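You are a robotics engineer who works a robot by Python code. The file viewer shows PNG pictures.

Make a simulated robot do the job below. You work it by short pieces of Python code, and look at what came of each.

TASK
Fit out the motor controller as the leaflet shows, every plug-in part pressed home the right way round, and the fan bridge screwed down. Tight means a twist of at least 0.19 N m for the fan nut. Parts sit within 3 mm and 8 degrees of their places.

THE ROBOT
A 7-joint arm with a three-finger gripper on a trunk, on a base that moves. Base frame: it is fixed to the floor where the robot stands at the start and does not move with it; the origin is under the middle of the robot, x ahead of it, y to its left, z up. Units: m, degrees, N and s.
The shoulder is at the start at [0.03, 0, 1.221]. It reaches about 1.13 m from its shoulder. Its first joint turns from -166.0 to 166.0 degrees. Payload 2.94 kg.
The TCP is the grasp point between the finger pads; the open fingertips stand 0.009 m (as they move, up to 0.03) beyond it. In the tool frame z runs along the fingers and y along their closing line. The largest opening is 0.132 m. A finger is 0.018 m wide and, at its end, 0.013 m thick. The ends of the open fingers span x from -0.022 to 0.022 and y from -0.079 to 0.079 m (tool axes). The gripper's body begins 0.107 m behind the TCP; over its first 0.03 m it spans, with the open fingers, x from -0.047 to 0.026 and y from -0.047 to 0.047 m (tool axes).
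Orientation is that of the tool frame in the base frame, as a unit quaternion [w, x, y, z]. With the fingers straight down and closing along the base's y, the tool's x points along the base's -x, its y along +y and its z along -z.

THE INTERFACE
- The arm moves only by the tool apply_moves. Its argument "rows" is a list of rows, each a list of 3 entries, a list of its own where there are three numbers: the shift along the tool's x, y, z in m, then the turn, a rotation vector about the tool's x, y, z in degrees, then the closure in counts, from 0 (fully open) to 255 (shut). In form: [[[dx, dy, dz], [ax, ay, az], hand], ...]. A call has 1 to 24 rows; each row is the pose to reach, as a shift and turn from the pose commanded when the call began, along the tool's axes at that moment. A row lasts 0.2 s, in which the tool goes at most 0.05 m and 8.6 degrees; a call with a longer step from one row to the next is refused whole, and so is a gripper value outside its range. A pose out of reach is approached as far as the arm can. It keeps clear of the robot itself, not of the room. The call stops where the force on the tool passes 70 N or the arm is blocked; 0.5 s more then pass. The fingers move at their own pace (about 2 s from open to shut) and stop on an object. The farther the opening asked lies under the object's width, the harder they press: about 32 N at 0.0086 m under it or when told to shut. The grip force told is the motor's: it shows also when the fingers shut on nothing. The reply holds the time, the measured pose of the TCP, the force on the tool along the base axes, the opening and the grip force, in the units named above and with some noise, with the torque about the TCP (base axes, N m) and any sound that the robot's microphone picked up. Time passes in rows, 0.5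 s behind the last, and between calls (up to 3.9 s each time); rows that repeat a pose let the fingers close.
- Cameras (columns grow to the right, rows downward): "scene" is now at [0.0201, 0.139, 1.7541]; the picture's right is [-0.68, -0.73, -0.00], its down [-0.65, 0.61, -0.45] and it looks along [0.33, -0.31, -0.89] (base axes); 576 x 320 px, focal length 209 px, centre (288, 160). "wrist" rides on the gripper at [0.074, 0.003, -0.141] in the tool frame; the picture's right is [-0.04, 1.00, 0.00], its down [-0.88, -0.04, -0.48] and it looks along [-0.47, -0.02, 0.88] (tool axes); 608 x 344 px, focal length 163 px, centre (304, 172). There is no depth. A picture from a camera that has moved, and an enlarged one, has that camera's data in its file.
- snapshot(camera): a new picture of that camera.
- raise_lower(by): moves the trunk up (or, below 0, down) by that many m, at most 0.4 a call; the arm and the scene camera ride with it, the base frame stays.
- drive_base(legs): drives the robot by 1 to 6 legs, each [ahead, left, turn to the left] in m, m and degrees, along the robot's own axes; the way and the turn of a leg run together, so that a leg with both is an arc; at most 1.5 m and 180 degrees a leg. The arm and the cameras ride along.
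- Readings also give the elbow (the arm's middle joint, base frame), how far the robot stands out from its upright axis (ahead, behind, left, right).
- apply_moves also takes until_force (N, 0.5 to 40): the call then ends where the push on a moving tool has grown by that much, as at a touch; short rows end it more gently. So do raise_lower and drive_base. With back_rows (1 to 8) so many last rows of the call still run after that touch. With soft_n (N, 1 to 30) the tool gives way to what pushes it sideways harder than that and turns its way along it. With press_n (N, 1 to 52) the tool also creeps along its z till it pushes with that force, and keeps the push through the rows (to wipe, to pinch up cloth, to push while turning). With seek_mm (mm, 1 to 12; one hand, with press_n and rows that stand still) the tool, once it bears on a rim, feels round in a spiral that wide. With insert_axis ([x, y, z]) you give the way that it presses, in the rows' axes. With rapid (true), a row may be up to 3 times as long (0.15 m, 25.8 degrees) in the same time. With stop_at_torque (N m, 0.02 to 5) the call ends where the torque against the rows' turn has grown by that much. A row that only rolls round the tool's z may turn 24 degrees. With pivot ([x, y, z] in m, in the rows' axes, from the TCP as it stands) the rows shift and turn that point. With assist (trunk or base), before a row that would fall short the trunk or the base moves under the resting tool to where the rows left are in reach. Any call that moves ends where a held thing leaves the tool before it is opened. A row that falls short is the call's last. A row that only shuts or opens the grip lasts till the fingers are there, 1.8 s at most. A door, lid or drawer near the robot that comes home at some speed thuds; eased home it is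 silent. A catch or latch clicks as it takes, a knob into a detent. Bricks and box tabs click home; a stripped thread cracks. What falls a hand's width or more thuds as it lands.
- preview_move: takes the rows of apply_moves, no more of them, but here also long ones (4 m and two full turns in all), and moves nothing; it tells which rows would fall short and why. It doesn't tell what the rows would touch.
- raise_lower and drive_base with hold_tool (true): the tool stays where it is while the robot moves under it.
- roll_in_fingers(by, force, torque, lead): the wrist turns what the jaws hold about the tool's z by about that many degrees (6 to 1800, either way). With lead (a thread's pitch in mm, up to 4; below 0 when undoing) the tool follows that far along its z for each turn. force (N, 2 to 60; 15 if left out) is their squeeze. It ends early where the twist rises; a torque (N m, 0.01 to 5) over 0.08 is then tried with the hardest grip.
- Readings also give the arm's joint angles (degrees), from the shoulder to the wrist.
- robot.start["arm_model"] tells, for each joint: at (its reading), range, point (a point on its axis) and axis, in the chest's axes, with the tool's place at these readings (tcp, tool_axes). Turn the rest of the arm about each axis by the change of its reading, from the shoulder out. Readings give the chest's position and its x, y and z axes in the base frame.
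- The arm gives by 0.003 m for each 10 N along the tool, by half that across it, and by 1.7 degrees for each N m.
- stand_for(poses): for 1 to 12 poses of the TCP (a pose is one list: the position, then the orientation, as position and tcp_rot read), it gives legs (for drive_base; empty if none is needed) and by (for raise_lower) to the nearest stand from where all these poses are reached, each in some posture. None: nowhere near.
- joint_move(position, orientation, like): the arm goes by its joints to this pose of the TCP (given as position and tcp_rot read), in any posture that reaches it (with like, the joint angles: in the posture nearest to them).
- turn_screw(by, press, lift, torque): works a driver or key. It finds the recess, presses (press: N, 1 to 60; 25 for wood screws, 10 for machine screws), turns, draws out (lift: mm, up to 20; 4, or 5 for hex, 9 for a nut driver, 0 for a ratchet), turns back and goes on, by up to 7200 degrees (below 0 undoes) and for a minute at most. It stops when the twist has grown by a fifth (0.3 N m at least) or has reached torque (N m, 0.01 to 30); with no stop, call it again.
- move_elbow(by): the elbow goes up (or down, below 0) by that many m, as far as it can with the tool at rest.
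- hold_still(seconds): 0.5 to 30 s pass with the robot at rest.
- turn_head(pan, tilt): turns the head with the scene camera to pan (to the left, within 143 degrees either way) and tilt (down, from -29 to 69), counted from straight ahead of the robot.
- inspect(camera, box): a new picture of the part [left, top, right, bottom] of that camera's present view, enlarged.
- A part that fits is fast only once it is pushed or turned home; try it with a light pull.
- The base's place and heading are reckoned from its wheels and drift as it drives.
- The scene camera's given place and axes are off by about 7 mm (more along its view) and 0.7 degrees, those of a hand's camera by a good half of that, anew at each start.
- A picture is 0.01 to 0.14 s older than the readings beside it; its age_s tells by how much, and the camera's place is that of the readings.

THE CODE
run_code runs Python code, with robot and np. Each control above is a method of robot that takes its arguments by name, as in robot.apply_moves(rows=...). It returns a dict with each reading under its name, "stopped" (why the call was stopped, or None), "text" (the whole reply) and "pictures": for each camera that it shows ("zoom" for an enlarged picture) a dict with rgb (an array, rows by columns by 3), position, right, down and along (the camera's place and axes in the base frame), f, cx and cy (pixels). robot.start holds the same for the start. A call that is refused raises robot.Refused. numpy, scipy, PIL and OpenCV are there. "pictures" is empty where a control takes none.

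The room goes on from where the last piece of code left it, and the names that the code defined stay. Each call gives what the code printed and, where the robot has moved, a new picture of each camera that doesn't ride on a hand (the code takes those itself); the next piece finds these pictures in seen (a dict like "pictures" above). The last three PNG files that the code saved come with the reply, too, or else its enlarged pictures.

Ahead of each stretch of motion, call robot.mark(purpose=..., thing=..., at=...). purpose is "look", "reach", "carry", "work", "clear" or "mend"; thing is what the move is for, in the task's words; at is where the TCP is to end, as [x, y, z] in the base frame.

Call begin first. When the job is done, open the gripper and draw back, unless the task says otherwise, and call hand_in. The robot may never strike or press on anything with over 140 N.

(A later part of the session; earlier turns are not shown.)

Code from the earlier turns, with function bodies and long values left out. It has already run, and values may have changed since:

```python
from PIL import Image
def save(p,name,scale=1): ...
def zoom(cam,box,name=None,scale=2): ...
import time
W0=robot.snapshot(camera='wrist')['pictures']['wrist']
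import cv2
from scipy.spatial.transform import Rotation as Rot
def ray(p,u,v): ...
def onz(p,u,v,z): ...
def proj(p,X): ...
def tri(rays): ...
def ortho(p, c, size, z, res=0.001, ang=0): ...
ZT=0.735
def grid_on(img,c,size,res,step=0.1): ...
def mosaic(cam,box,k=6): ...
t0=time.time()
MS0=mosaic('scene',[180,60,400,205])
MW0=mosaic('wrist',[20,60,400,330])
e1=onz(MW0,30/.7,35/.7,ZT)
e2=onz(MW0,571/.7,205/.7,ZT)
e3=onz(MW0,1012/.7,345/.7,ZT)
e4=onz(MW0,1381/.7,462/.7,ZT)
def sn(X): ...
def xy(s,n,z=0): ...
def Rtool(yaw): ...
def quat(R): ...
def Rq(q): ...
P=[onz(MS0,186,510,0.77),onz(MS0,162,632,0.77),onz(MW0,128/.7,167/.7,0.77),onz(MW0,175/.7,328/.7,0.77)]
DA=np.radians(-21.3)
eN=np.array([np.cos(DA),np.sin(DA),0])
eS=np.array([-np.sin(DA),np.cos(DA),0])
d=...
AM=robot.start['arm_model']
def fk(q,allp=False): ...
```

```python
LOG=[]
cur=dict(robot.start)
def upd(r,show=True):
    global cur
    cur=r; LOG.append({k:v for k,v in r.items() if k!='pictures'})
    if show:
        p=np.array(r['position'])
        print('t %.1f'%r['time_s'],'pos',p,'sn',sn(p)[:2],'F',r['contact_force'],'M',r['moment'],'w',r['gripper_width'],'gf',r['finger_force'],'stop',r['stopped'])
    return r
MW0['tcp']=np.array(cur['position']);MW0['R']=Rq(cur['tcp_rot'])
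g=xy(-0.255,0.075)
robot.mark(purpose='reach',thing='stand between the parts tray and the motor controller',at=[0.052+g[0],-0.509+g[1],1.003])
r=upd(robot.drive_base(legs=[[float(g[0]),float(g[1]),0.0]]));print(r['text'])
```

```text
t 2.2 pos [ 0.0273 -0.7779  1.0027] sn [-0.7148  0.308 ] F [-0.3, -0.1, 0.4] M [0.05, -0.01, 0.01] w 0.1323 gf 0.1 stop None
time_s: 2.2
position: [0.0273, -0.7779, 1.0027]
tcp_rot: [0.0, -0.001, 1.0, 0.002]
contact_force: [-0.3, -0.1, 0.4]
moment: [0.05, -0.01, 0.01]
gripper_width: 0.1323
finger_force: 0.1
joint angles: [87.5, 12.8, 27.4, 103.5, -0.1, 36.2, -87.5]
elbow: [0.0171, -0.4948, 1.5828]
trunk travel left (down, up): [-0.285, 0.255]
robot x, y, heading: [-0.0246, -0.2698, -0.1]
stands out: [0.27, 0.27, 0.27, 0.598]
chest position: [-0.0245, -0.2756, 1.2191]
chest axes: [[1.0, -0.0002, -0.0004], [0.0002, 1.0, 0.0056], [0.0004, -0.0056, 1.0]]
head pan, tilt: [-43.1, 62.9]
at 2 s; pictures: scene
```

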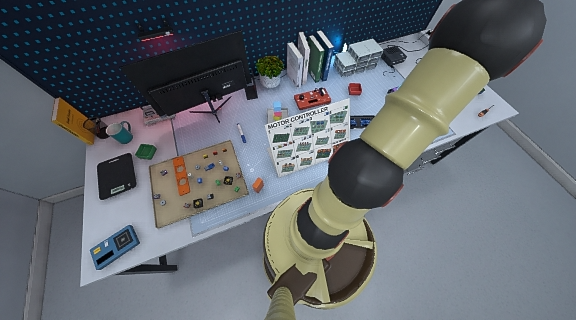

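```python
def wshot(box=(150,60,460,265),k=6):
    p=mosaic('wrist',box,k); p['tcp']=np.array(cur['position']);p['R']=Rq(cur['tcp_rot']);p['w']=cur['gripper_width']; return p
MW1=wshot([100,60,470,300]); MS1=mosaic('scene',[140,90,390,235])
save(MS1,'a.png');save(MW1,'b.png',0.7)
CMD=[np.array(cur['position']),Rq(cur['tcp_rot'])]
def rows_for(poses,hand,base=None):
    p0,R0=CMD if base is None else base
    hs=hand if hasattr(hand,'__len__') else [hand]*len(poses)
    return [[list(map(float,R0.T@(np.asarray(p)-p0))),list(map(float,np.degrees(Rot.from_matrix(R0.T@R).as_rotvec()))),float(h)] for (p,R),h in zip(poses,hs)]
for nm,p in dict(p1=xy(0.315,0.691,0.77),p2=xy(0.362,0.574,0.77),stud=xy(-0.985,0.48,0.77),K2=xy(-0.99,0.415,0.77)).items():
    print(nm,robot.preview_move(rows=rows_for([(xy(-0.4,0.55,1.08),Rtool(-21)),(p,Rtool(-21))] if p[1]>-0.5 else [(p,Rtool(-21))],0))['text'])
```

```text
p1 every row is in reach
p2 every row is in reach
stud every row is in reach
K2 every row is in reach
at 2 s; pictures: scene, a.png, b.png
```

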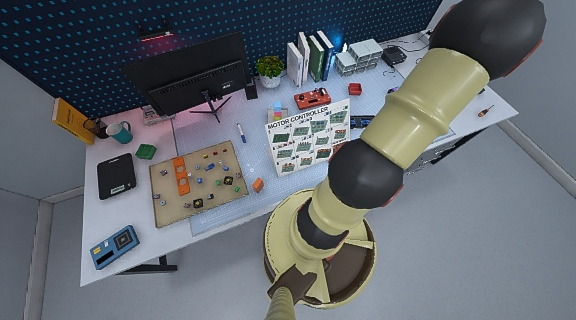

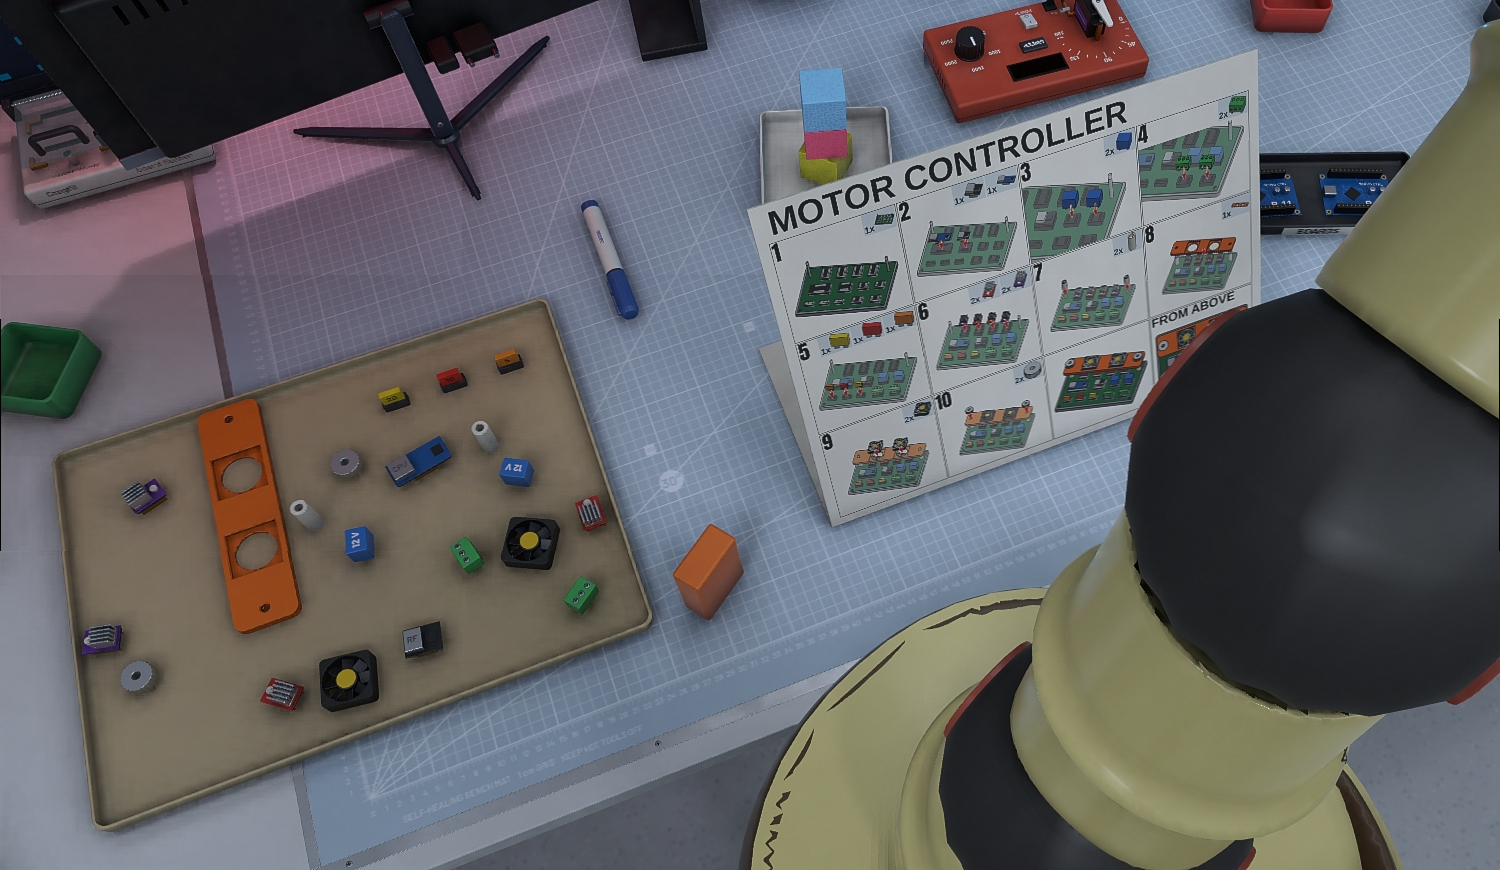

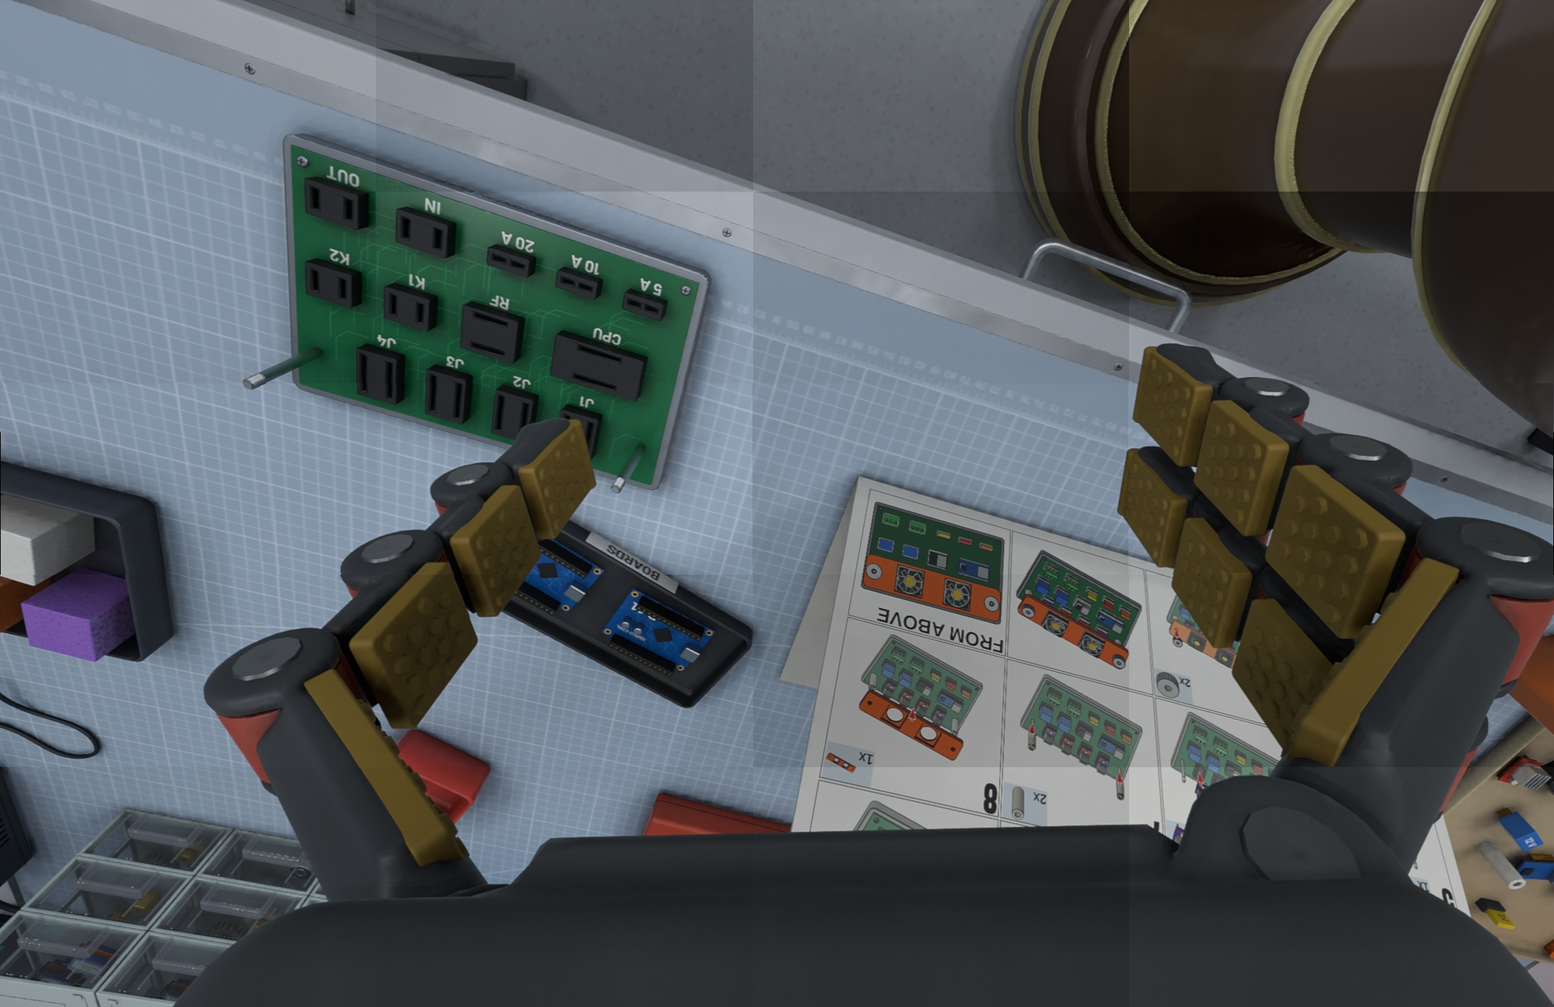

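```python
robot.mark(purpose='reach',thing='working height for the tray and the motor controller',at=[0.027,-0.778,0.903])
r=upd(robot.raise_lower(by=-0.10));print(r['text'])
MW2=wshot([60,30,500,300]); MS2=mosaic('scene',[120,80,400,245])
save(MS2,'a.png');save(MW2,'b.png',0.6)
```

```text
t 4.0 pos [ 0.0278 -0.7773  0.9038] sn [-0.7141  0.3083] F [-0.2, 0.5, -0.2] M [0.0, -0.02, -0.04] w 0.1323 gf 0.1 stop None
time_s: 4.0
position: [0.0278, -0.7773, 0.9038]
tcp_rot: [0.0, -0.001, 1.0, 0.001]
contact_force: [-0.2, 0.5, -0.2]
moment: [0.0, -0.02, -0.04]
gripper_width: 0.1323
finger_force: 0.1
joint angles: [87.6, 13.1, 27.7, 102.8, 0.0, 36.4, -87.5]
elbow: [0.0177, -0.4945, 1.4819]
trunk travel left (down, up): [-0.185, 0.355]
robot x, y, heading: [-0.0251, -0.2667, 0.1]
stands out: [0.27, 0.27, 0.27, 0.598]
chest position: [-0.0232, -0.271, 1.1198]
chest axes: [[1.0, -0.0002, -0.0006], [0.0002, 1.0, 0.0027], [0.0006, -0.0027, 1.0]]
head pan, tilt: [-43.1, 62.9]
at 4 s; pictures: scene, a.png, b.png
```

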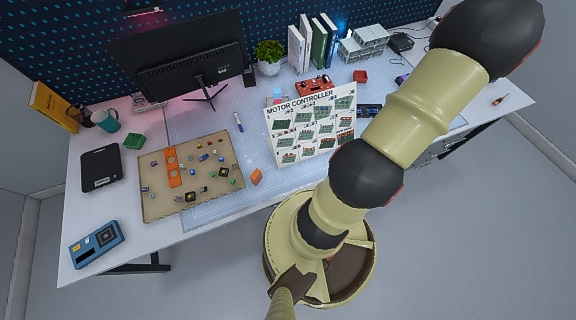

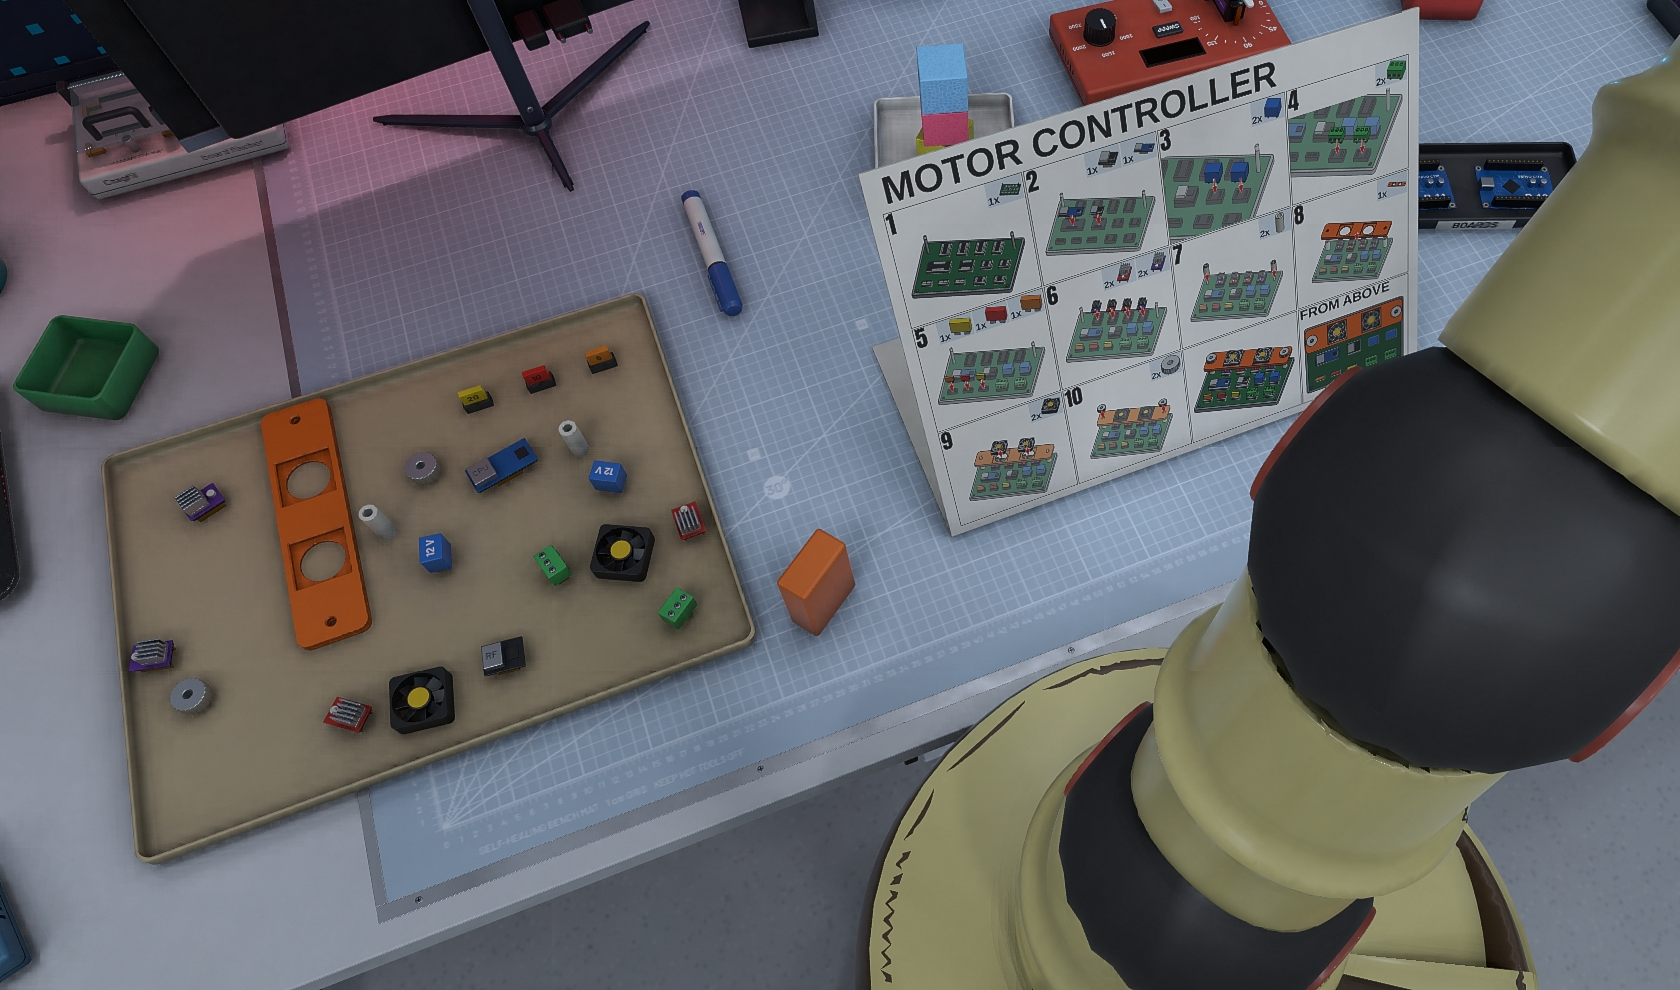

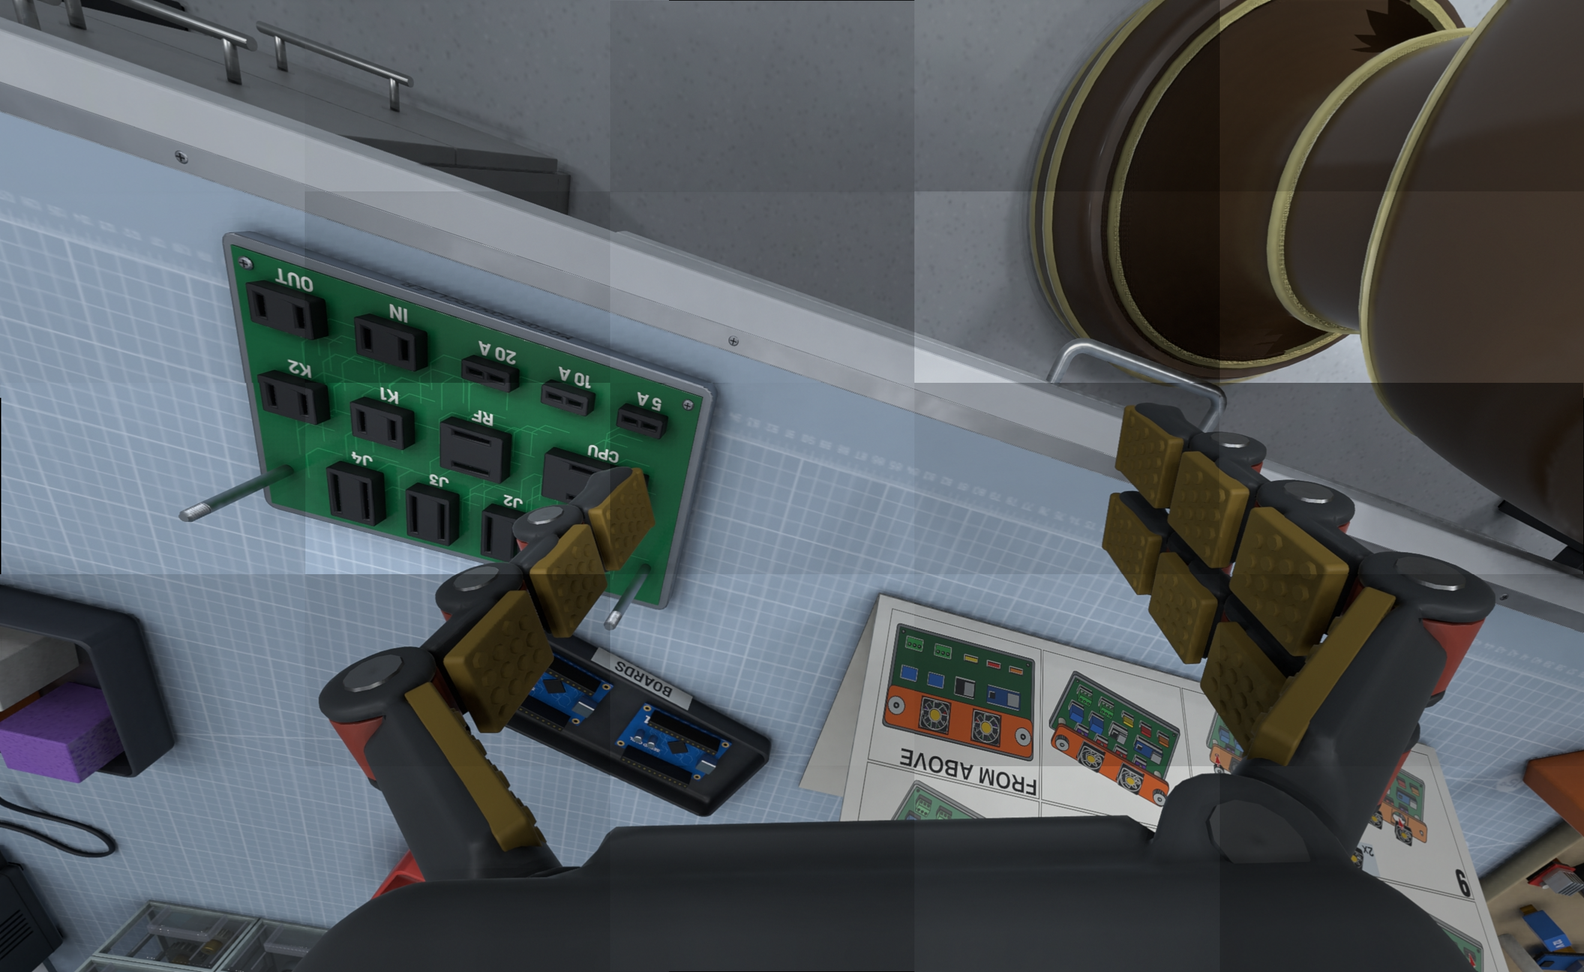

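```python
def plane_img(p,O,U,V,ur,vr,res):
    us=np.arange(ur[0],ur[1],res)+res/2; vs=np.arange(vr[1],vr[0],-res)-res/2
    uu,vv=np.meshgrid(us,vs); X=O+uu[...,None]*U+vv[...,None]*V
    q=proj(p,X).astype(np.float32)
    return cv2.remap(np.asarray(p['rgb']).astype(np.uint8),q[...,0]-.5,q[...,1]-.5,cv2.INTER_CUBIC)
LO=onz(MW0,1372/.7,620/.7,ZT);LB=onz(MW0,782/.7,458/.7,ZT);LU=(LB-LO)/np.linalg.norm(LB-LO)
o,d=ray(MW0,420/.7,1062/.7); t=((LB-o)@LU)/(d@LU); LT=o+t*d; LV=(LT-LB)/np.linalg.norm(LT-LB)
print(sn(LO),sn(LB),sn(LT),np.linalg.norm(LB-LO),np.linalg.norm(LT-LB))
def gam(im,g=0.7): return (255*(im/255.)**g).astype(np.uint8)
Image.fromarray(gam(plane_img(MW2,LO,LU,LV,(0.21,0.44),(0,0.10),0.00015))).save('a.png')
Image.fromarray(gam(plane_img(MW0,LO,LU,LV,(0.10,0.34),(0.08,0.20),0.00015))).save('b.png')
Image.fromarray(gam(plane_img(MS2,LO,LU,LV,(0.10,0.45),(0.16,0.30),0.00022))).save('c.png')
```

```text
[-0.2356  0.4531  0.735 ] [-0.6725  0.4533  0.735 ] [-0.6724  0.6045  1.0091] 0.43687940185477847 0.31297830275611077
at 4 s; pictures: a.png, b.png, c.png
```

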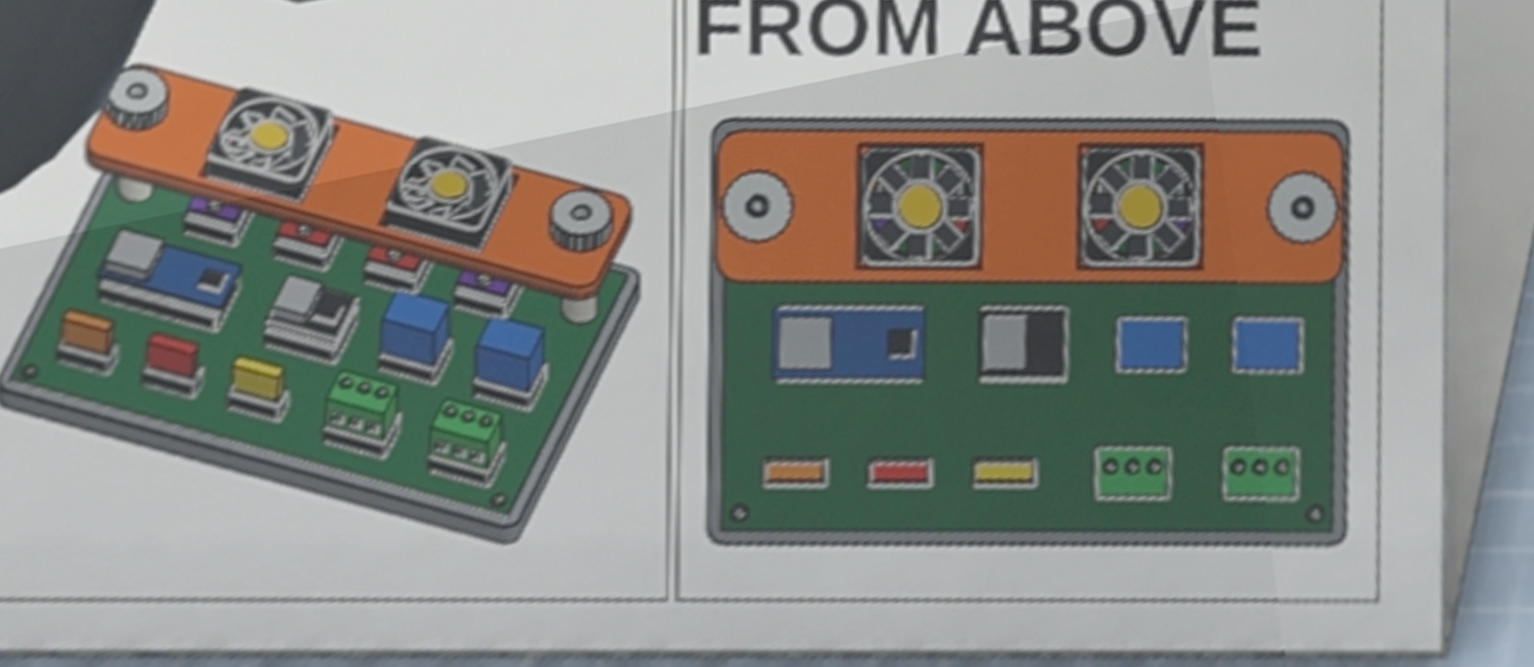

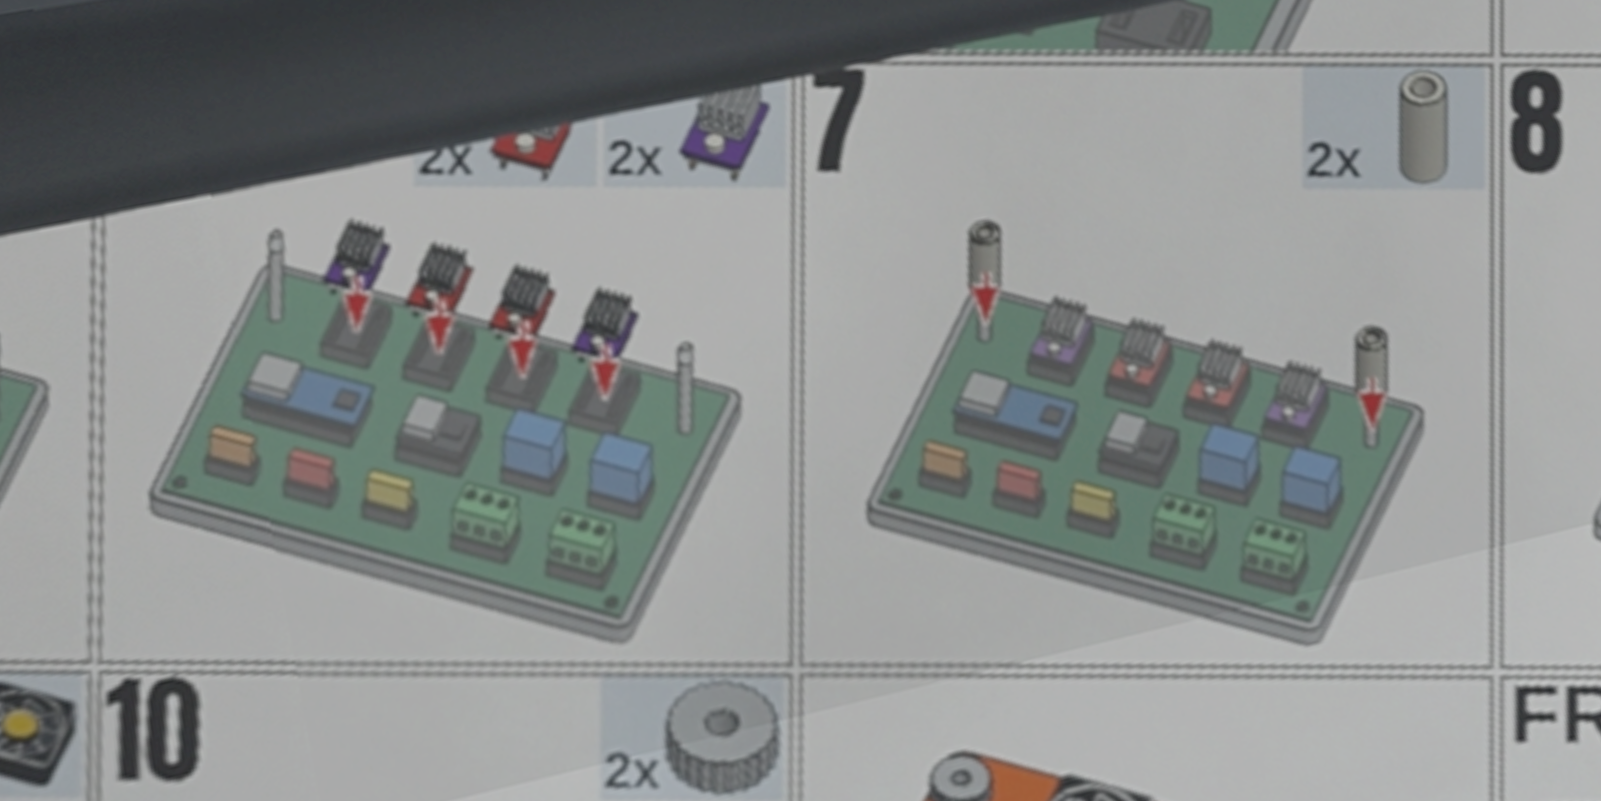

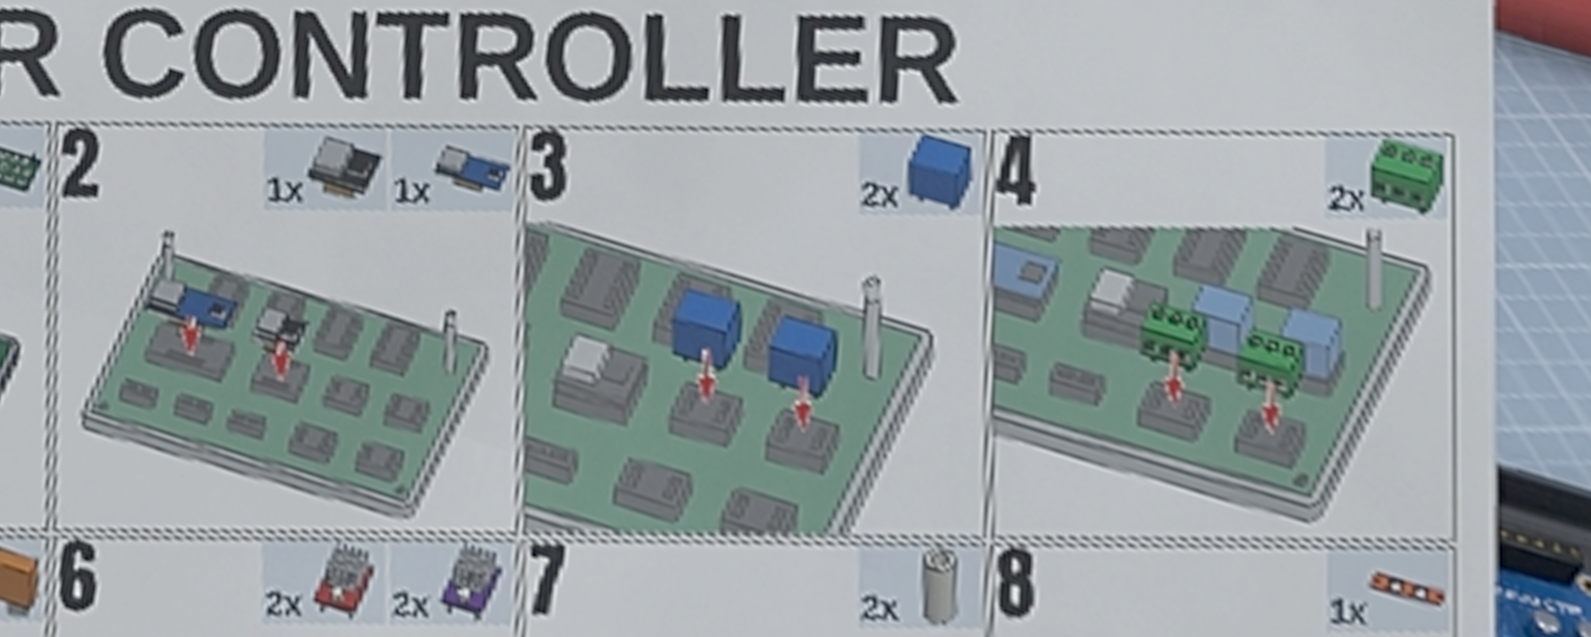

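```python
def camR(p):
    R=np.stack([p['right'],p['down'],p['along']],1); U,_,Vt=np.linalg.svd(R); return U@Vt
for p in (MW0,MW1,MW2):
    print(p['R'].T@(p['position']-p['tcp']), np.degrees(Rot.from_matrix(p['R'].T@camR(p)).as_rotvec()), p['position'],p['along'],p['right'])
from scipy.optimize import least_squares
from scipy import ndimage as ndi
def sn_img(p,sr,nr,z,res,gray=False):
    # picture with +n up and +s to the left
    ss=np.arange(sr[1],sr[0],-res)-res/2; ns=np.arange(nr[1],nr[0],-res)-res/2
    S_,N_=np.meshgrid(ss,ns); X=S_[...,None]*eS+N_[...,None]*eN+np.array([0,0,z])
    q=proj(p,X).astype(np.float32)
    return cv2.remap(np.asarray(p['rgb']).astype(np.uint8),q[...,0]-.5,q[...,1]-.5,cv2.INTER_CUBIC)
Image.fromarray(sn_img(MW1,(-1.2,-0.55),(0.3,0.7),ZT,0.0004)).save('a.png')
Image.fromarray(sn_img(MW2,(-1.2,-0.55),(0.3,0.7),ZT,0.0004)).save('b.png')
```

```text
[ 0.0741  0.0021 -0.1419] [-21.8891 -22.9694  90.4945] [-0.0219 -0.5071  1.1445] [ 0.4758 -0.0195 -0.8793] [0.0433 0.9991 0.0013]
[ 0.0729  0.0028 -0.142 ] [-21.8409 -22.861   90.5155] [-0.0456 -0.7758  1.1447] [ 0.4743 -0.0171 -0.8802] [0.0432 0.9991 0.0039]
[ 0.0715  0.0036 -0.141 ] [-21.893  -22.8256  90.4432] [-0.0437 -0.7741  1.0448] [ 0.4746 -0.0176 -0.8801] [0.0418 0.9992 0.0025]
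at 4 s; pictures: a.png, b.png
```

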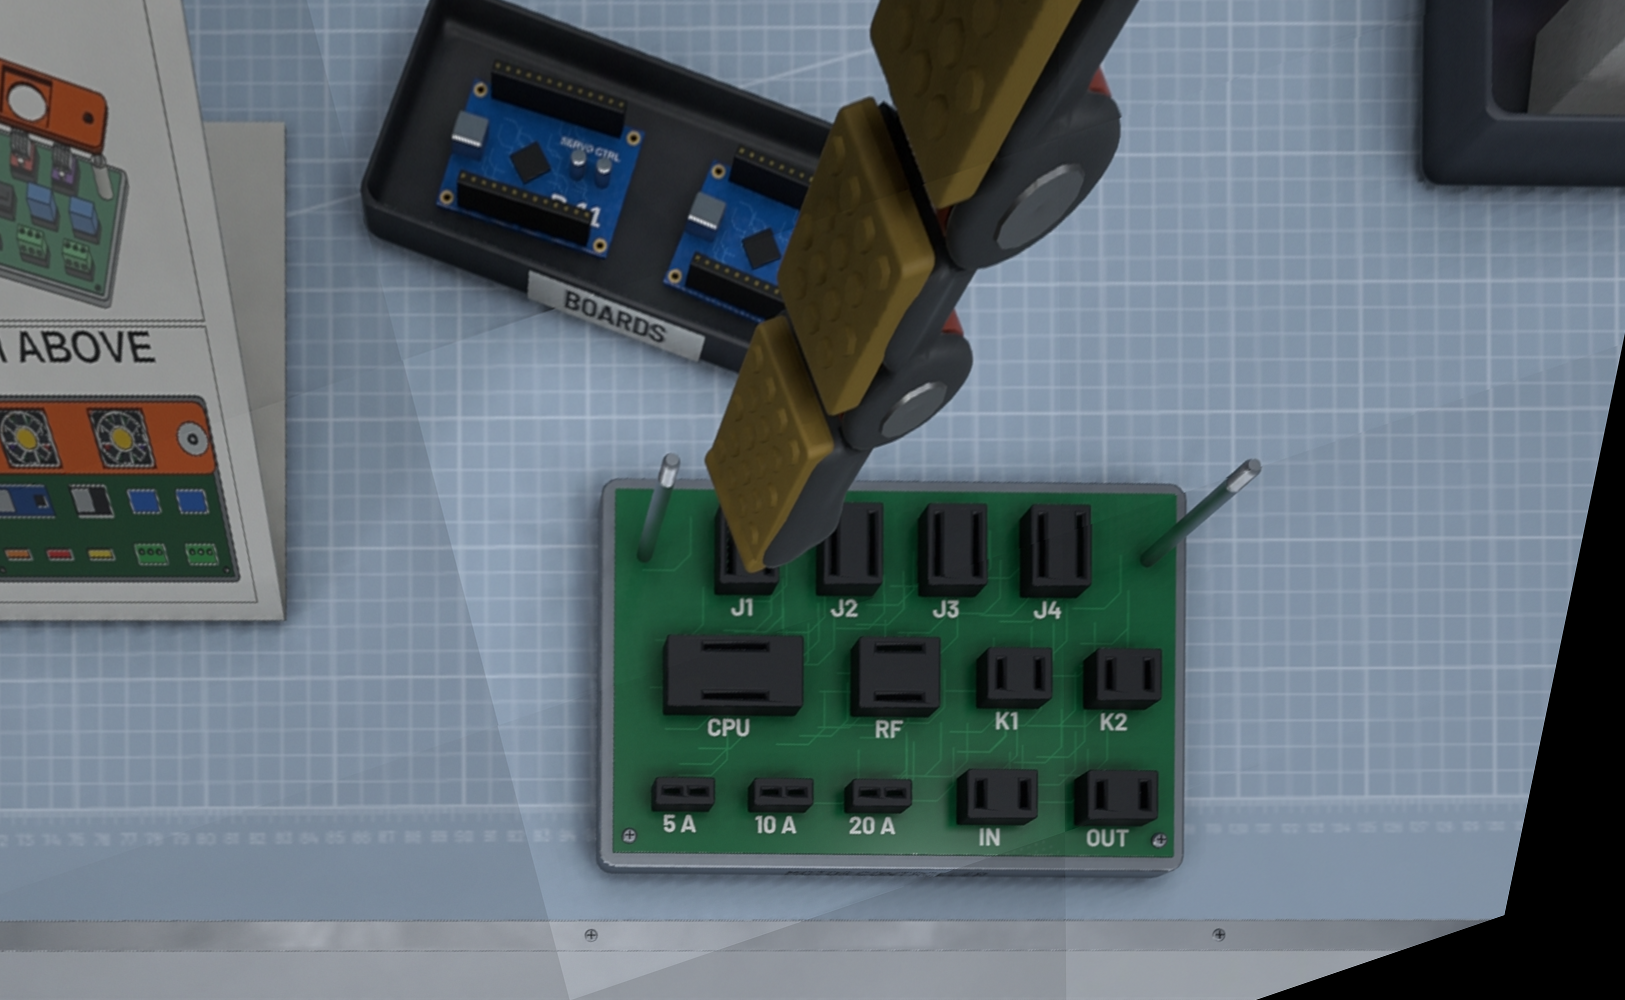

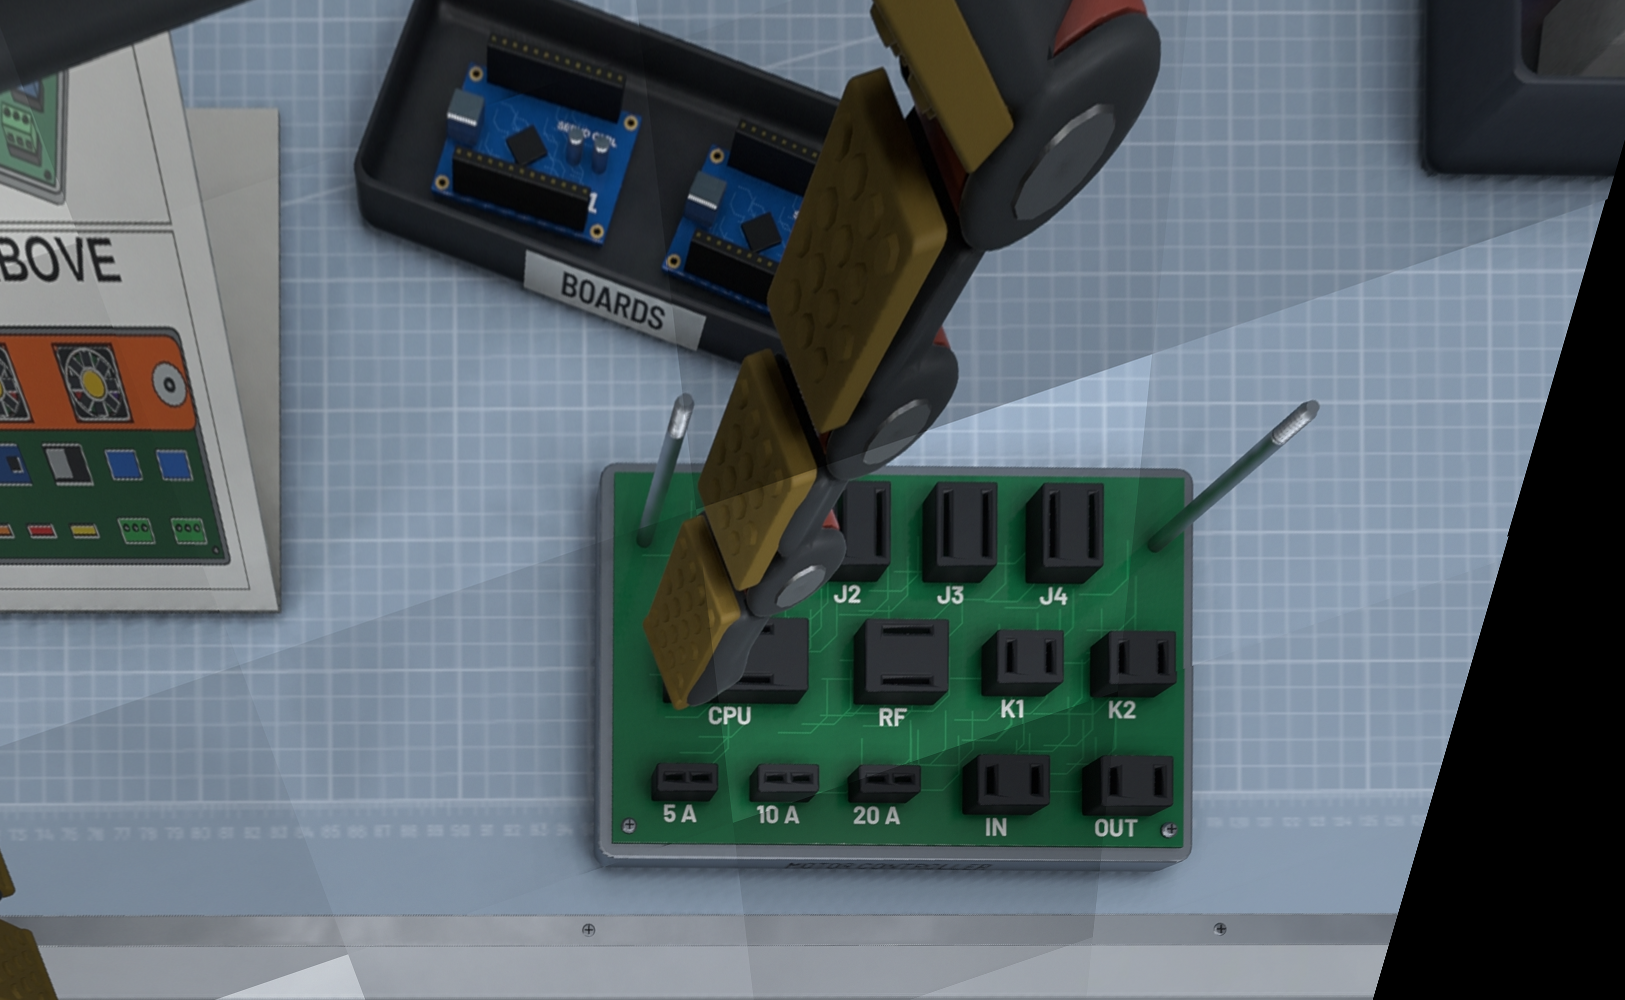

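```python
def withpose(p,pos,R):
    q=dict(p);q['position']=np.array(pos);q['right'],q['down'],q['along']=R[:,0],R[:,1],R[:,2];return q
MAT=dict(pitch=0.01,s0=0.0,n0=0.0,ang=0.0,z=ZT)
def mat_axes():
    a=DA+MAT['ang']; return np.array([-np.sin(a),np.cos(a),0]),np.array([np.cos(a),np.sin(a),0])
def gridobs(p,sr,nr,win=2,K=3,minq=0.55):
    mS,mN=mat_axes();P=MAT['pitch'];n_=32;res=P/n_
    i0,i1=int(np.floor((sr[0]-MAT['s0'])/P)),int(np.ceil((sr[1]-MAT['s0'])/P)); j0,j1=int(np.floor((nr[0]-MAT['n0'])/P)),int(np.ceil((nr[1]-MAT['n0'])/P))
    ss=MAT['s0']+(np.arange(i0*n_,i1*n_)+.5)*res+P/2; ns=MAT['n0']+(np.arange(j0*n_,j1*n_)+.5)*res+P/2
    S_,N_=np.meshgrid(ss,ns); X=S_[...,None]*mS+N_[...,None]*mN+np.array([0,0,MAT['z']])
    q=proj(p,X).astype(np.float32); front=((X-p['position'])@p['along'])>0.02
    rgb=cv2.remap(np.asarray(p['rgb']).astype(np.uint8),q[...,0]-.5,q[...,1]-.5,cv2.INTER_LINEAR).astype(float)
    g=np.log(rgb.mean(2)+5)
    ok=front&(rgb[...,2]>rgb[...,0]*1.05)&(rgb[...,2]<rgb[...,0]*1.6)&(rgb[...,2]>=rgb[...,1])&(rgb.mean(2)>60)
    out=[];m=win*n_;ph=(np.arange(m)+.5)/n_+.5;dd=np.linspace(-.5,.5,401)
    for j in range(0,g.shape[0]-m+1,m//win):
        for i in range(0,g.shape[1]-m+1,m//win):
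            if ok[j:j+m,i:i+m].mean()<0.995: continue
            G=g[j:j+m,i:i+m]
            if G.std()>0.15: continue
            cs=ss[i:i+m].mean();cn=ns[j:j+m].mean();uv=proj(p,cs*mS+cn*mN+np.array([0,0,MAT['z']]))
            for ax,c in ((0,cs),(1,cn)):
                pr=G.mean(ax);pr=pr-np.polyval(np.polyfit(ph,pr,1),ph)
                ck=np.array([np.mean(pr*np.exp(-2j*np.pi*k*ph)) for k in range(1,K+1)])
                sc=sum((ck[k-1]*np.exp(2j*np.pi*k*dd)).real for k in range(1,K+1))
                b=np.argmax(sc);ql=np.sqrt(2*np.sum(abs(ck)**2))/pr.std()*sc[b]/np.sum(abs(ck))
                if ql>minq: out.append((uv[0],uv[1],ax,c-dd[b]*P,dd[b]*P,ql))
    return np.array(out)
def grid_res(p,ob):
    mS,mN=mat_axes();R=camR(p)
    d=np.stack([(ob[:,0]-p['cx'])/p['f'],(ob[:,1]-p['cy'])/p['f'],np.ones(len(ob))],1)@R.T
    X=p['position']+d*((MAT['z']-p['position'][2])/d[:,2])[:,None]
    return np.where(ob[:,2]==0,X@mS,X@mN)-ob[:,3]
def grid_pose(p,sr,nr,it=3,verbose=True,win=2):
    q=p
    for k in range(it):
        ob=gridobs(q,sr,nr,win=win)
        P=MAT['pitch']
        if k==0:
            for ax in(0,1):
                m=ob[:,2]==ax;mu=np.angle(np.mean(np.exp(2j*np.pi*ob[m,4]/P)))/2/np.pi*P
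                ob[m,3]+=np.round((ob[m,4]-mu)/P)*P
        R0=camR(q);p0=q['position']
        f=lambda x: withpose(p,p0+x[:3]*1e-3,Rot.from_rotvec(x[3:]*1e-3).as_matrix()@R0)
        s=least_squares(lambda x:grid_res(f(x),ob)*1e3,np.zeros(6),loss='cauchy',f_scale=0.15 if k else 0.5)
        q=f(s.x)
    e=grid_res(q,ob)*1e3
    C=np.linalg.inv(s.jac.T@s.jac)*(1.48*np.median(abs(e)))**2*4
    if verbose: print('n',len(ob),'mad %.3f'%np.median(abs(e)),'dpos mm',(q['position']-p['position'])*1e3,'drot(cam) deg',np.degrees(Rot.from_matrix(camR(p).T@camR(q)).as_rotvec()),'sd',np.sqrt(np.diag(C))[:3])
    return q
ob=gridobs(MW2,(-1.15,-0.65),(0.38,0.62))
import matplotlib; matplotlib.use('Agg'); import matplotlib.pyplot as plt
fig,axs=plt.subplots(2,1,figsize=(12,10))
for ax in(0,1):
    m=ob[:,2]==ax; sc=axs[ax].scatter(ob[m,0],-ob[m,1],c=ob[m,4]*1e3,cmap='hsv',vmin=-5,vmax=5);plt.colorbar(sc)
plt.savefig('a.png');plt.close()
```

```text
Traceback (most recent call last):
  File "code14", line 53, in <module>
    import matplotlib; matplotlib.use('Agg'); import matplotlib.pyplot as plt
    ^^^^^^^^^^^^^^^^^
ModuleNotFoundError: No module named 'matplotlib'
at 4 s; pictures: none, as the robot has not moved
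```

```python
for p in (MW1,MW2):
    ob=gridobs(p,(-1.15,-0.65),(0.38,0.62))
    X=np.array([sn(onz(p,u,v,ZT)) for u,v in ob[:,:2]])
    for ax in (0,1):
        m=ob[:,2]==ax;best=None
        for a in np.linspace(-.05,.05,101):
            for b in np.linspace(-.05,.05,51):
                c=np.mean(np.exp(2j*np.pi*(ob[m,4]-a*(X[m,0]+0.9)-b*(X[m,1]-0.5))/0.01))
                if best is None or abs(c)>best[0]: best=(abs(c),a,b,np.angle(c)/2/np.pi*10)
        print(ax,m.sum(),np.round(best,4))
```

```text
0 541 [0.9891 0.03   0.012  0.7477]
1 544 [ 0.9944 -0.009   0.03    3.0475]
0 506 [0.9793 0.035  0.01   1.3857]
1 507 [ 0.9939 -0.008   0.038  -3.8075]
at 4 s; pictures: none, as the robot has not moved
```

```python
ZT=0.7465;MAT.update(z=ZT,ang=0.0095,s0=0.0,n0=0.0)
def phase(p,sr,nr):
    ob=gridobs(p,sr,nr);return [(np.angle(c)/2/np.pi*10,abs(c)) for c in [np.mean(np.exp(2j*np.pi*ob[ob[:,2]==ax,4]/0.01)) for ax in (0,1)]]
for a in (0.0095,-0.0095):
    MAT['ang']=a;print(a,phase(MW1,(-1.15,-0.65),(0.38,0.62)),phase(MW2,(-1.15,-0.65),(0.38,0.62)))
```

```text
0.0095 [(np.float64(0.617753110930426), np.float64(0.9563911616251171)), (np.float64(-2.753591372873427), np.float64(0.9923270031308682))] [(np.float64(2.8717833733115623), np.float64(0.9513925442110169)), (np.float64(-1.9595559024050697), np.float64(0.9925107642579972))]
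-0.0095 [(np.float64(0.05175888685586111), np.float64(0.6604141887576458)), (np.float64(-1.40451509726385), np.float64(0.3858288697131923))] [(np.float64(2.423895921095187), np.float64(0.6213713541940116)), (np.float64(-0.49509545351438305), np.float64(0.3466251867820797))]
at 4 s; pictures: none, as the robot has not moved
```

```python
MAT.update(ang=0.0095,s0=0.0017,n0=-0.0023)
G0=grid_pose(MW0,(-1.2,-0.3),(0.38,0.75));G1=grid_pose(MW1,(-1.2,-0.6),(0.38,0.7));G2=grid_pose(MW2,(-1.2,-0.6),(0.38,0.7))
for g,m in((G0,MW0),(G1,MW1),(G2,MW2)): print(g['position'],m['position'],m['tcp'],g['position']-m['tcp'])
Image.fromarray(gam(sn_img(G1,(-1.05,-0.77),(0.33,0.53),0.768,0.00018))).save('a.png')
Image.fromarray(gam(sn_img(G2,(-1.05,-0.77),(0.33,0.53),0.768,0.00018))).save('b.png')
Image.fromarray(gam(sn_img(G0,(-1.05,-0.77),(0.33,0.53),0.768,0.00018))).save('c.png')
```

```text
n 1677 mad 0.101 dpos mm [ 3.5942 -1.0611 -1.5427] drot(cam) deg [ 0.0945 -0.1138 -0.0758] sd [0.113  0.0868 0.1232]
n 1571 mad 0.100 dpos mm [ 2.4918  1.6766 -1.7799] drot(cam) deg [ 0.0813 -0.19   -0.0055] sd [0.1007 0.1476 0.1457]
n 1308 mad 0.101 dpos mm [ 0.6258  0.504  -0.1723] drot(cam) deg [ 0.1359 -0.1962  0.0352] sd [0.0989 0.1103 0.1169]
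[-0.0183 -0.5082  1.143 ] [-0.0219 -0.5071  1.1445] [ 0.0522 -0.5088  1.0026] [-0.0705  0.0006  0.1404]
[-0.0431 -0.7741  1.1429] [-0.0456 -0.7758  1.1447] [ 0.0273 -0.7779  1.0027] [-0.0704  0.0038  0.1402]
[-0.0431 -0.7736  1.0446] [-0.0437 -0.7741  1.0448] [ 0.0278 -0.7773  0.9038] [-0.0709  0.0037  0.1408]
at 4 s; pictures: a.png, b.png, c.png
```

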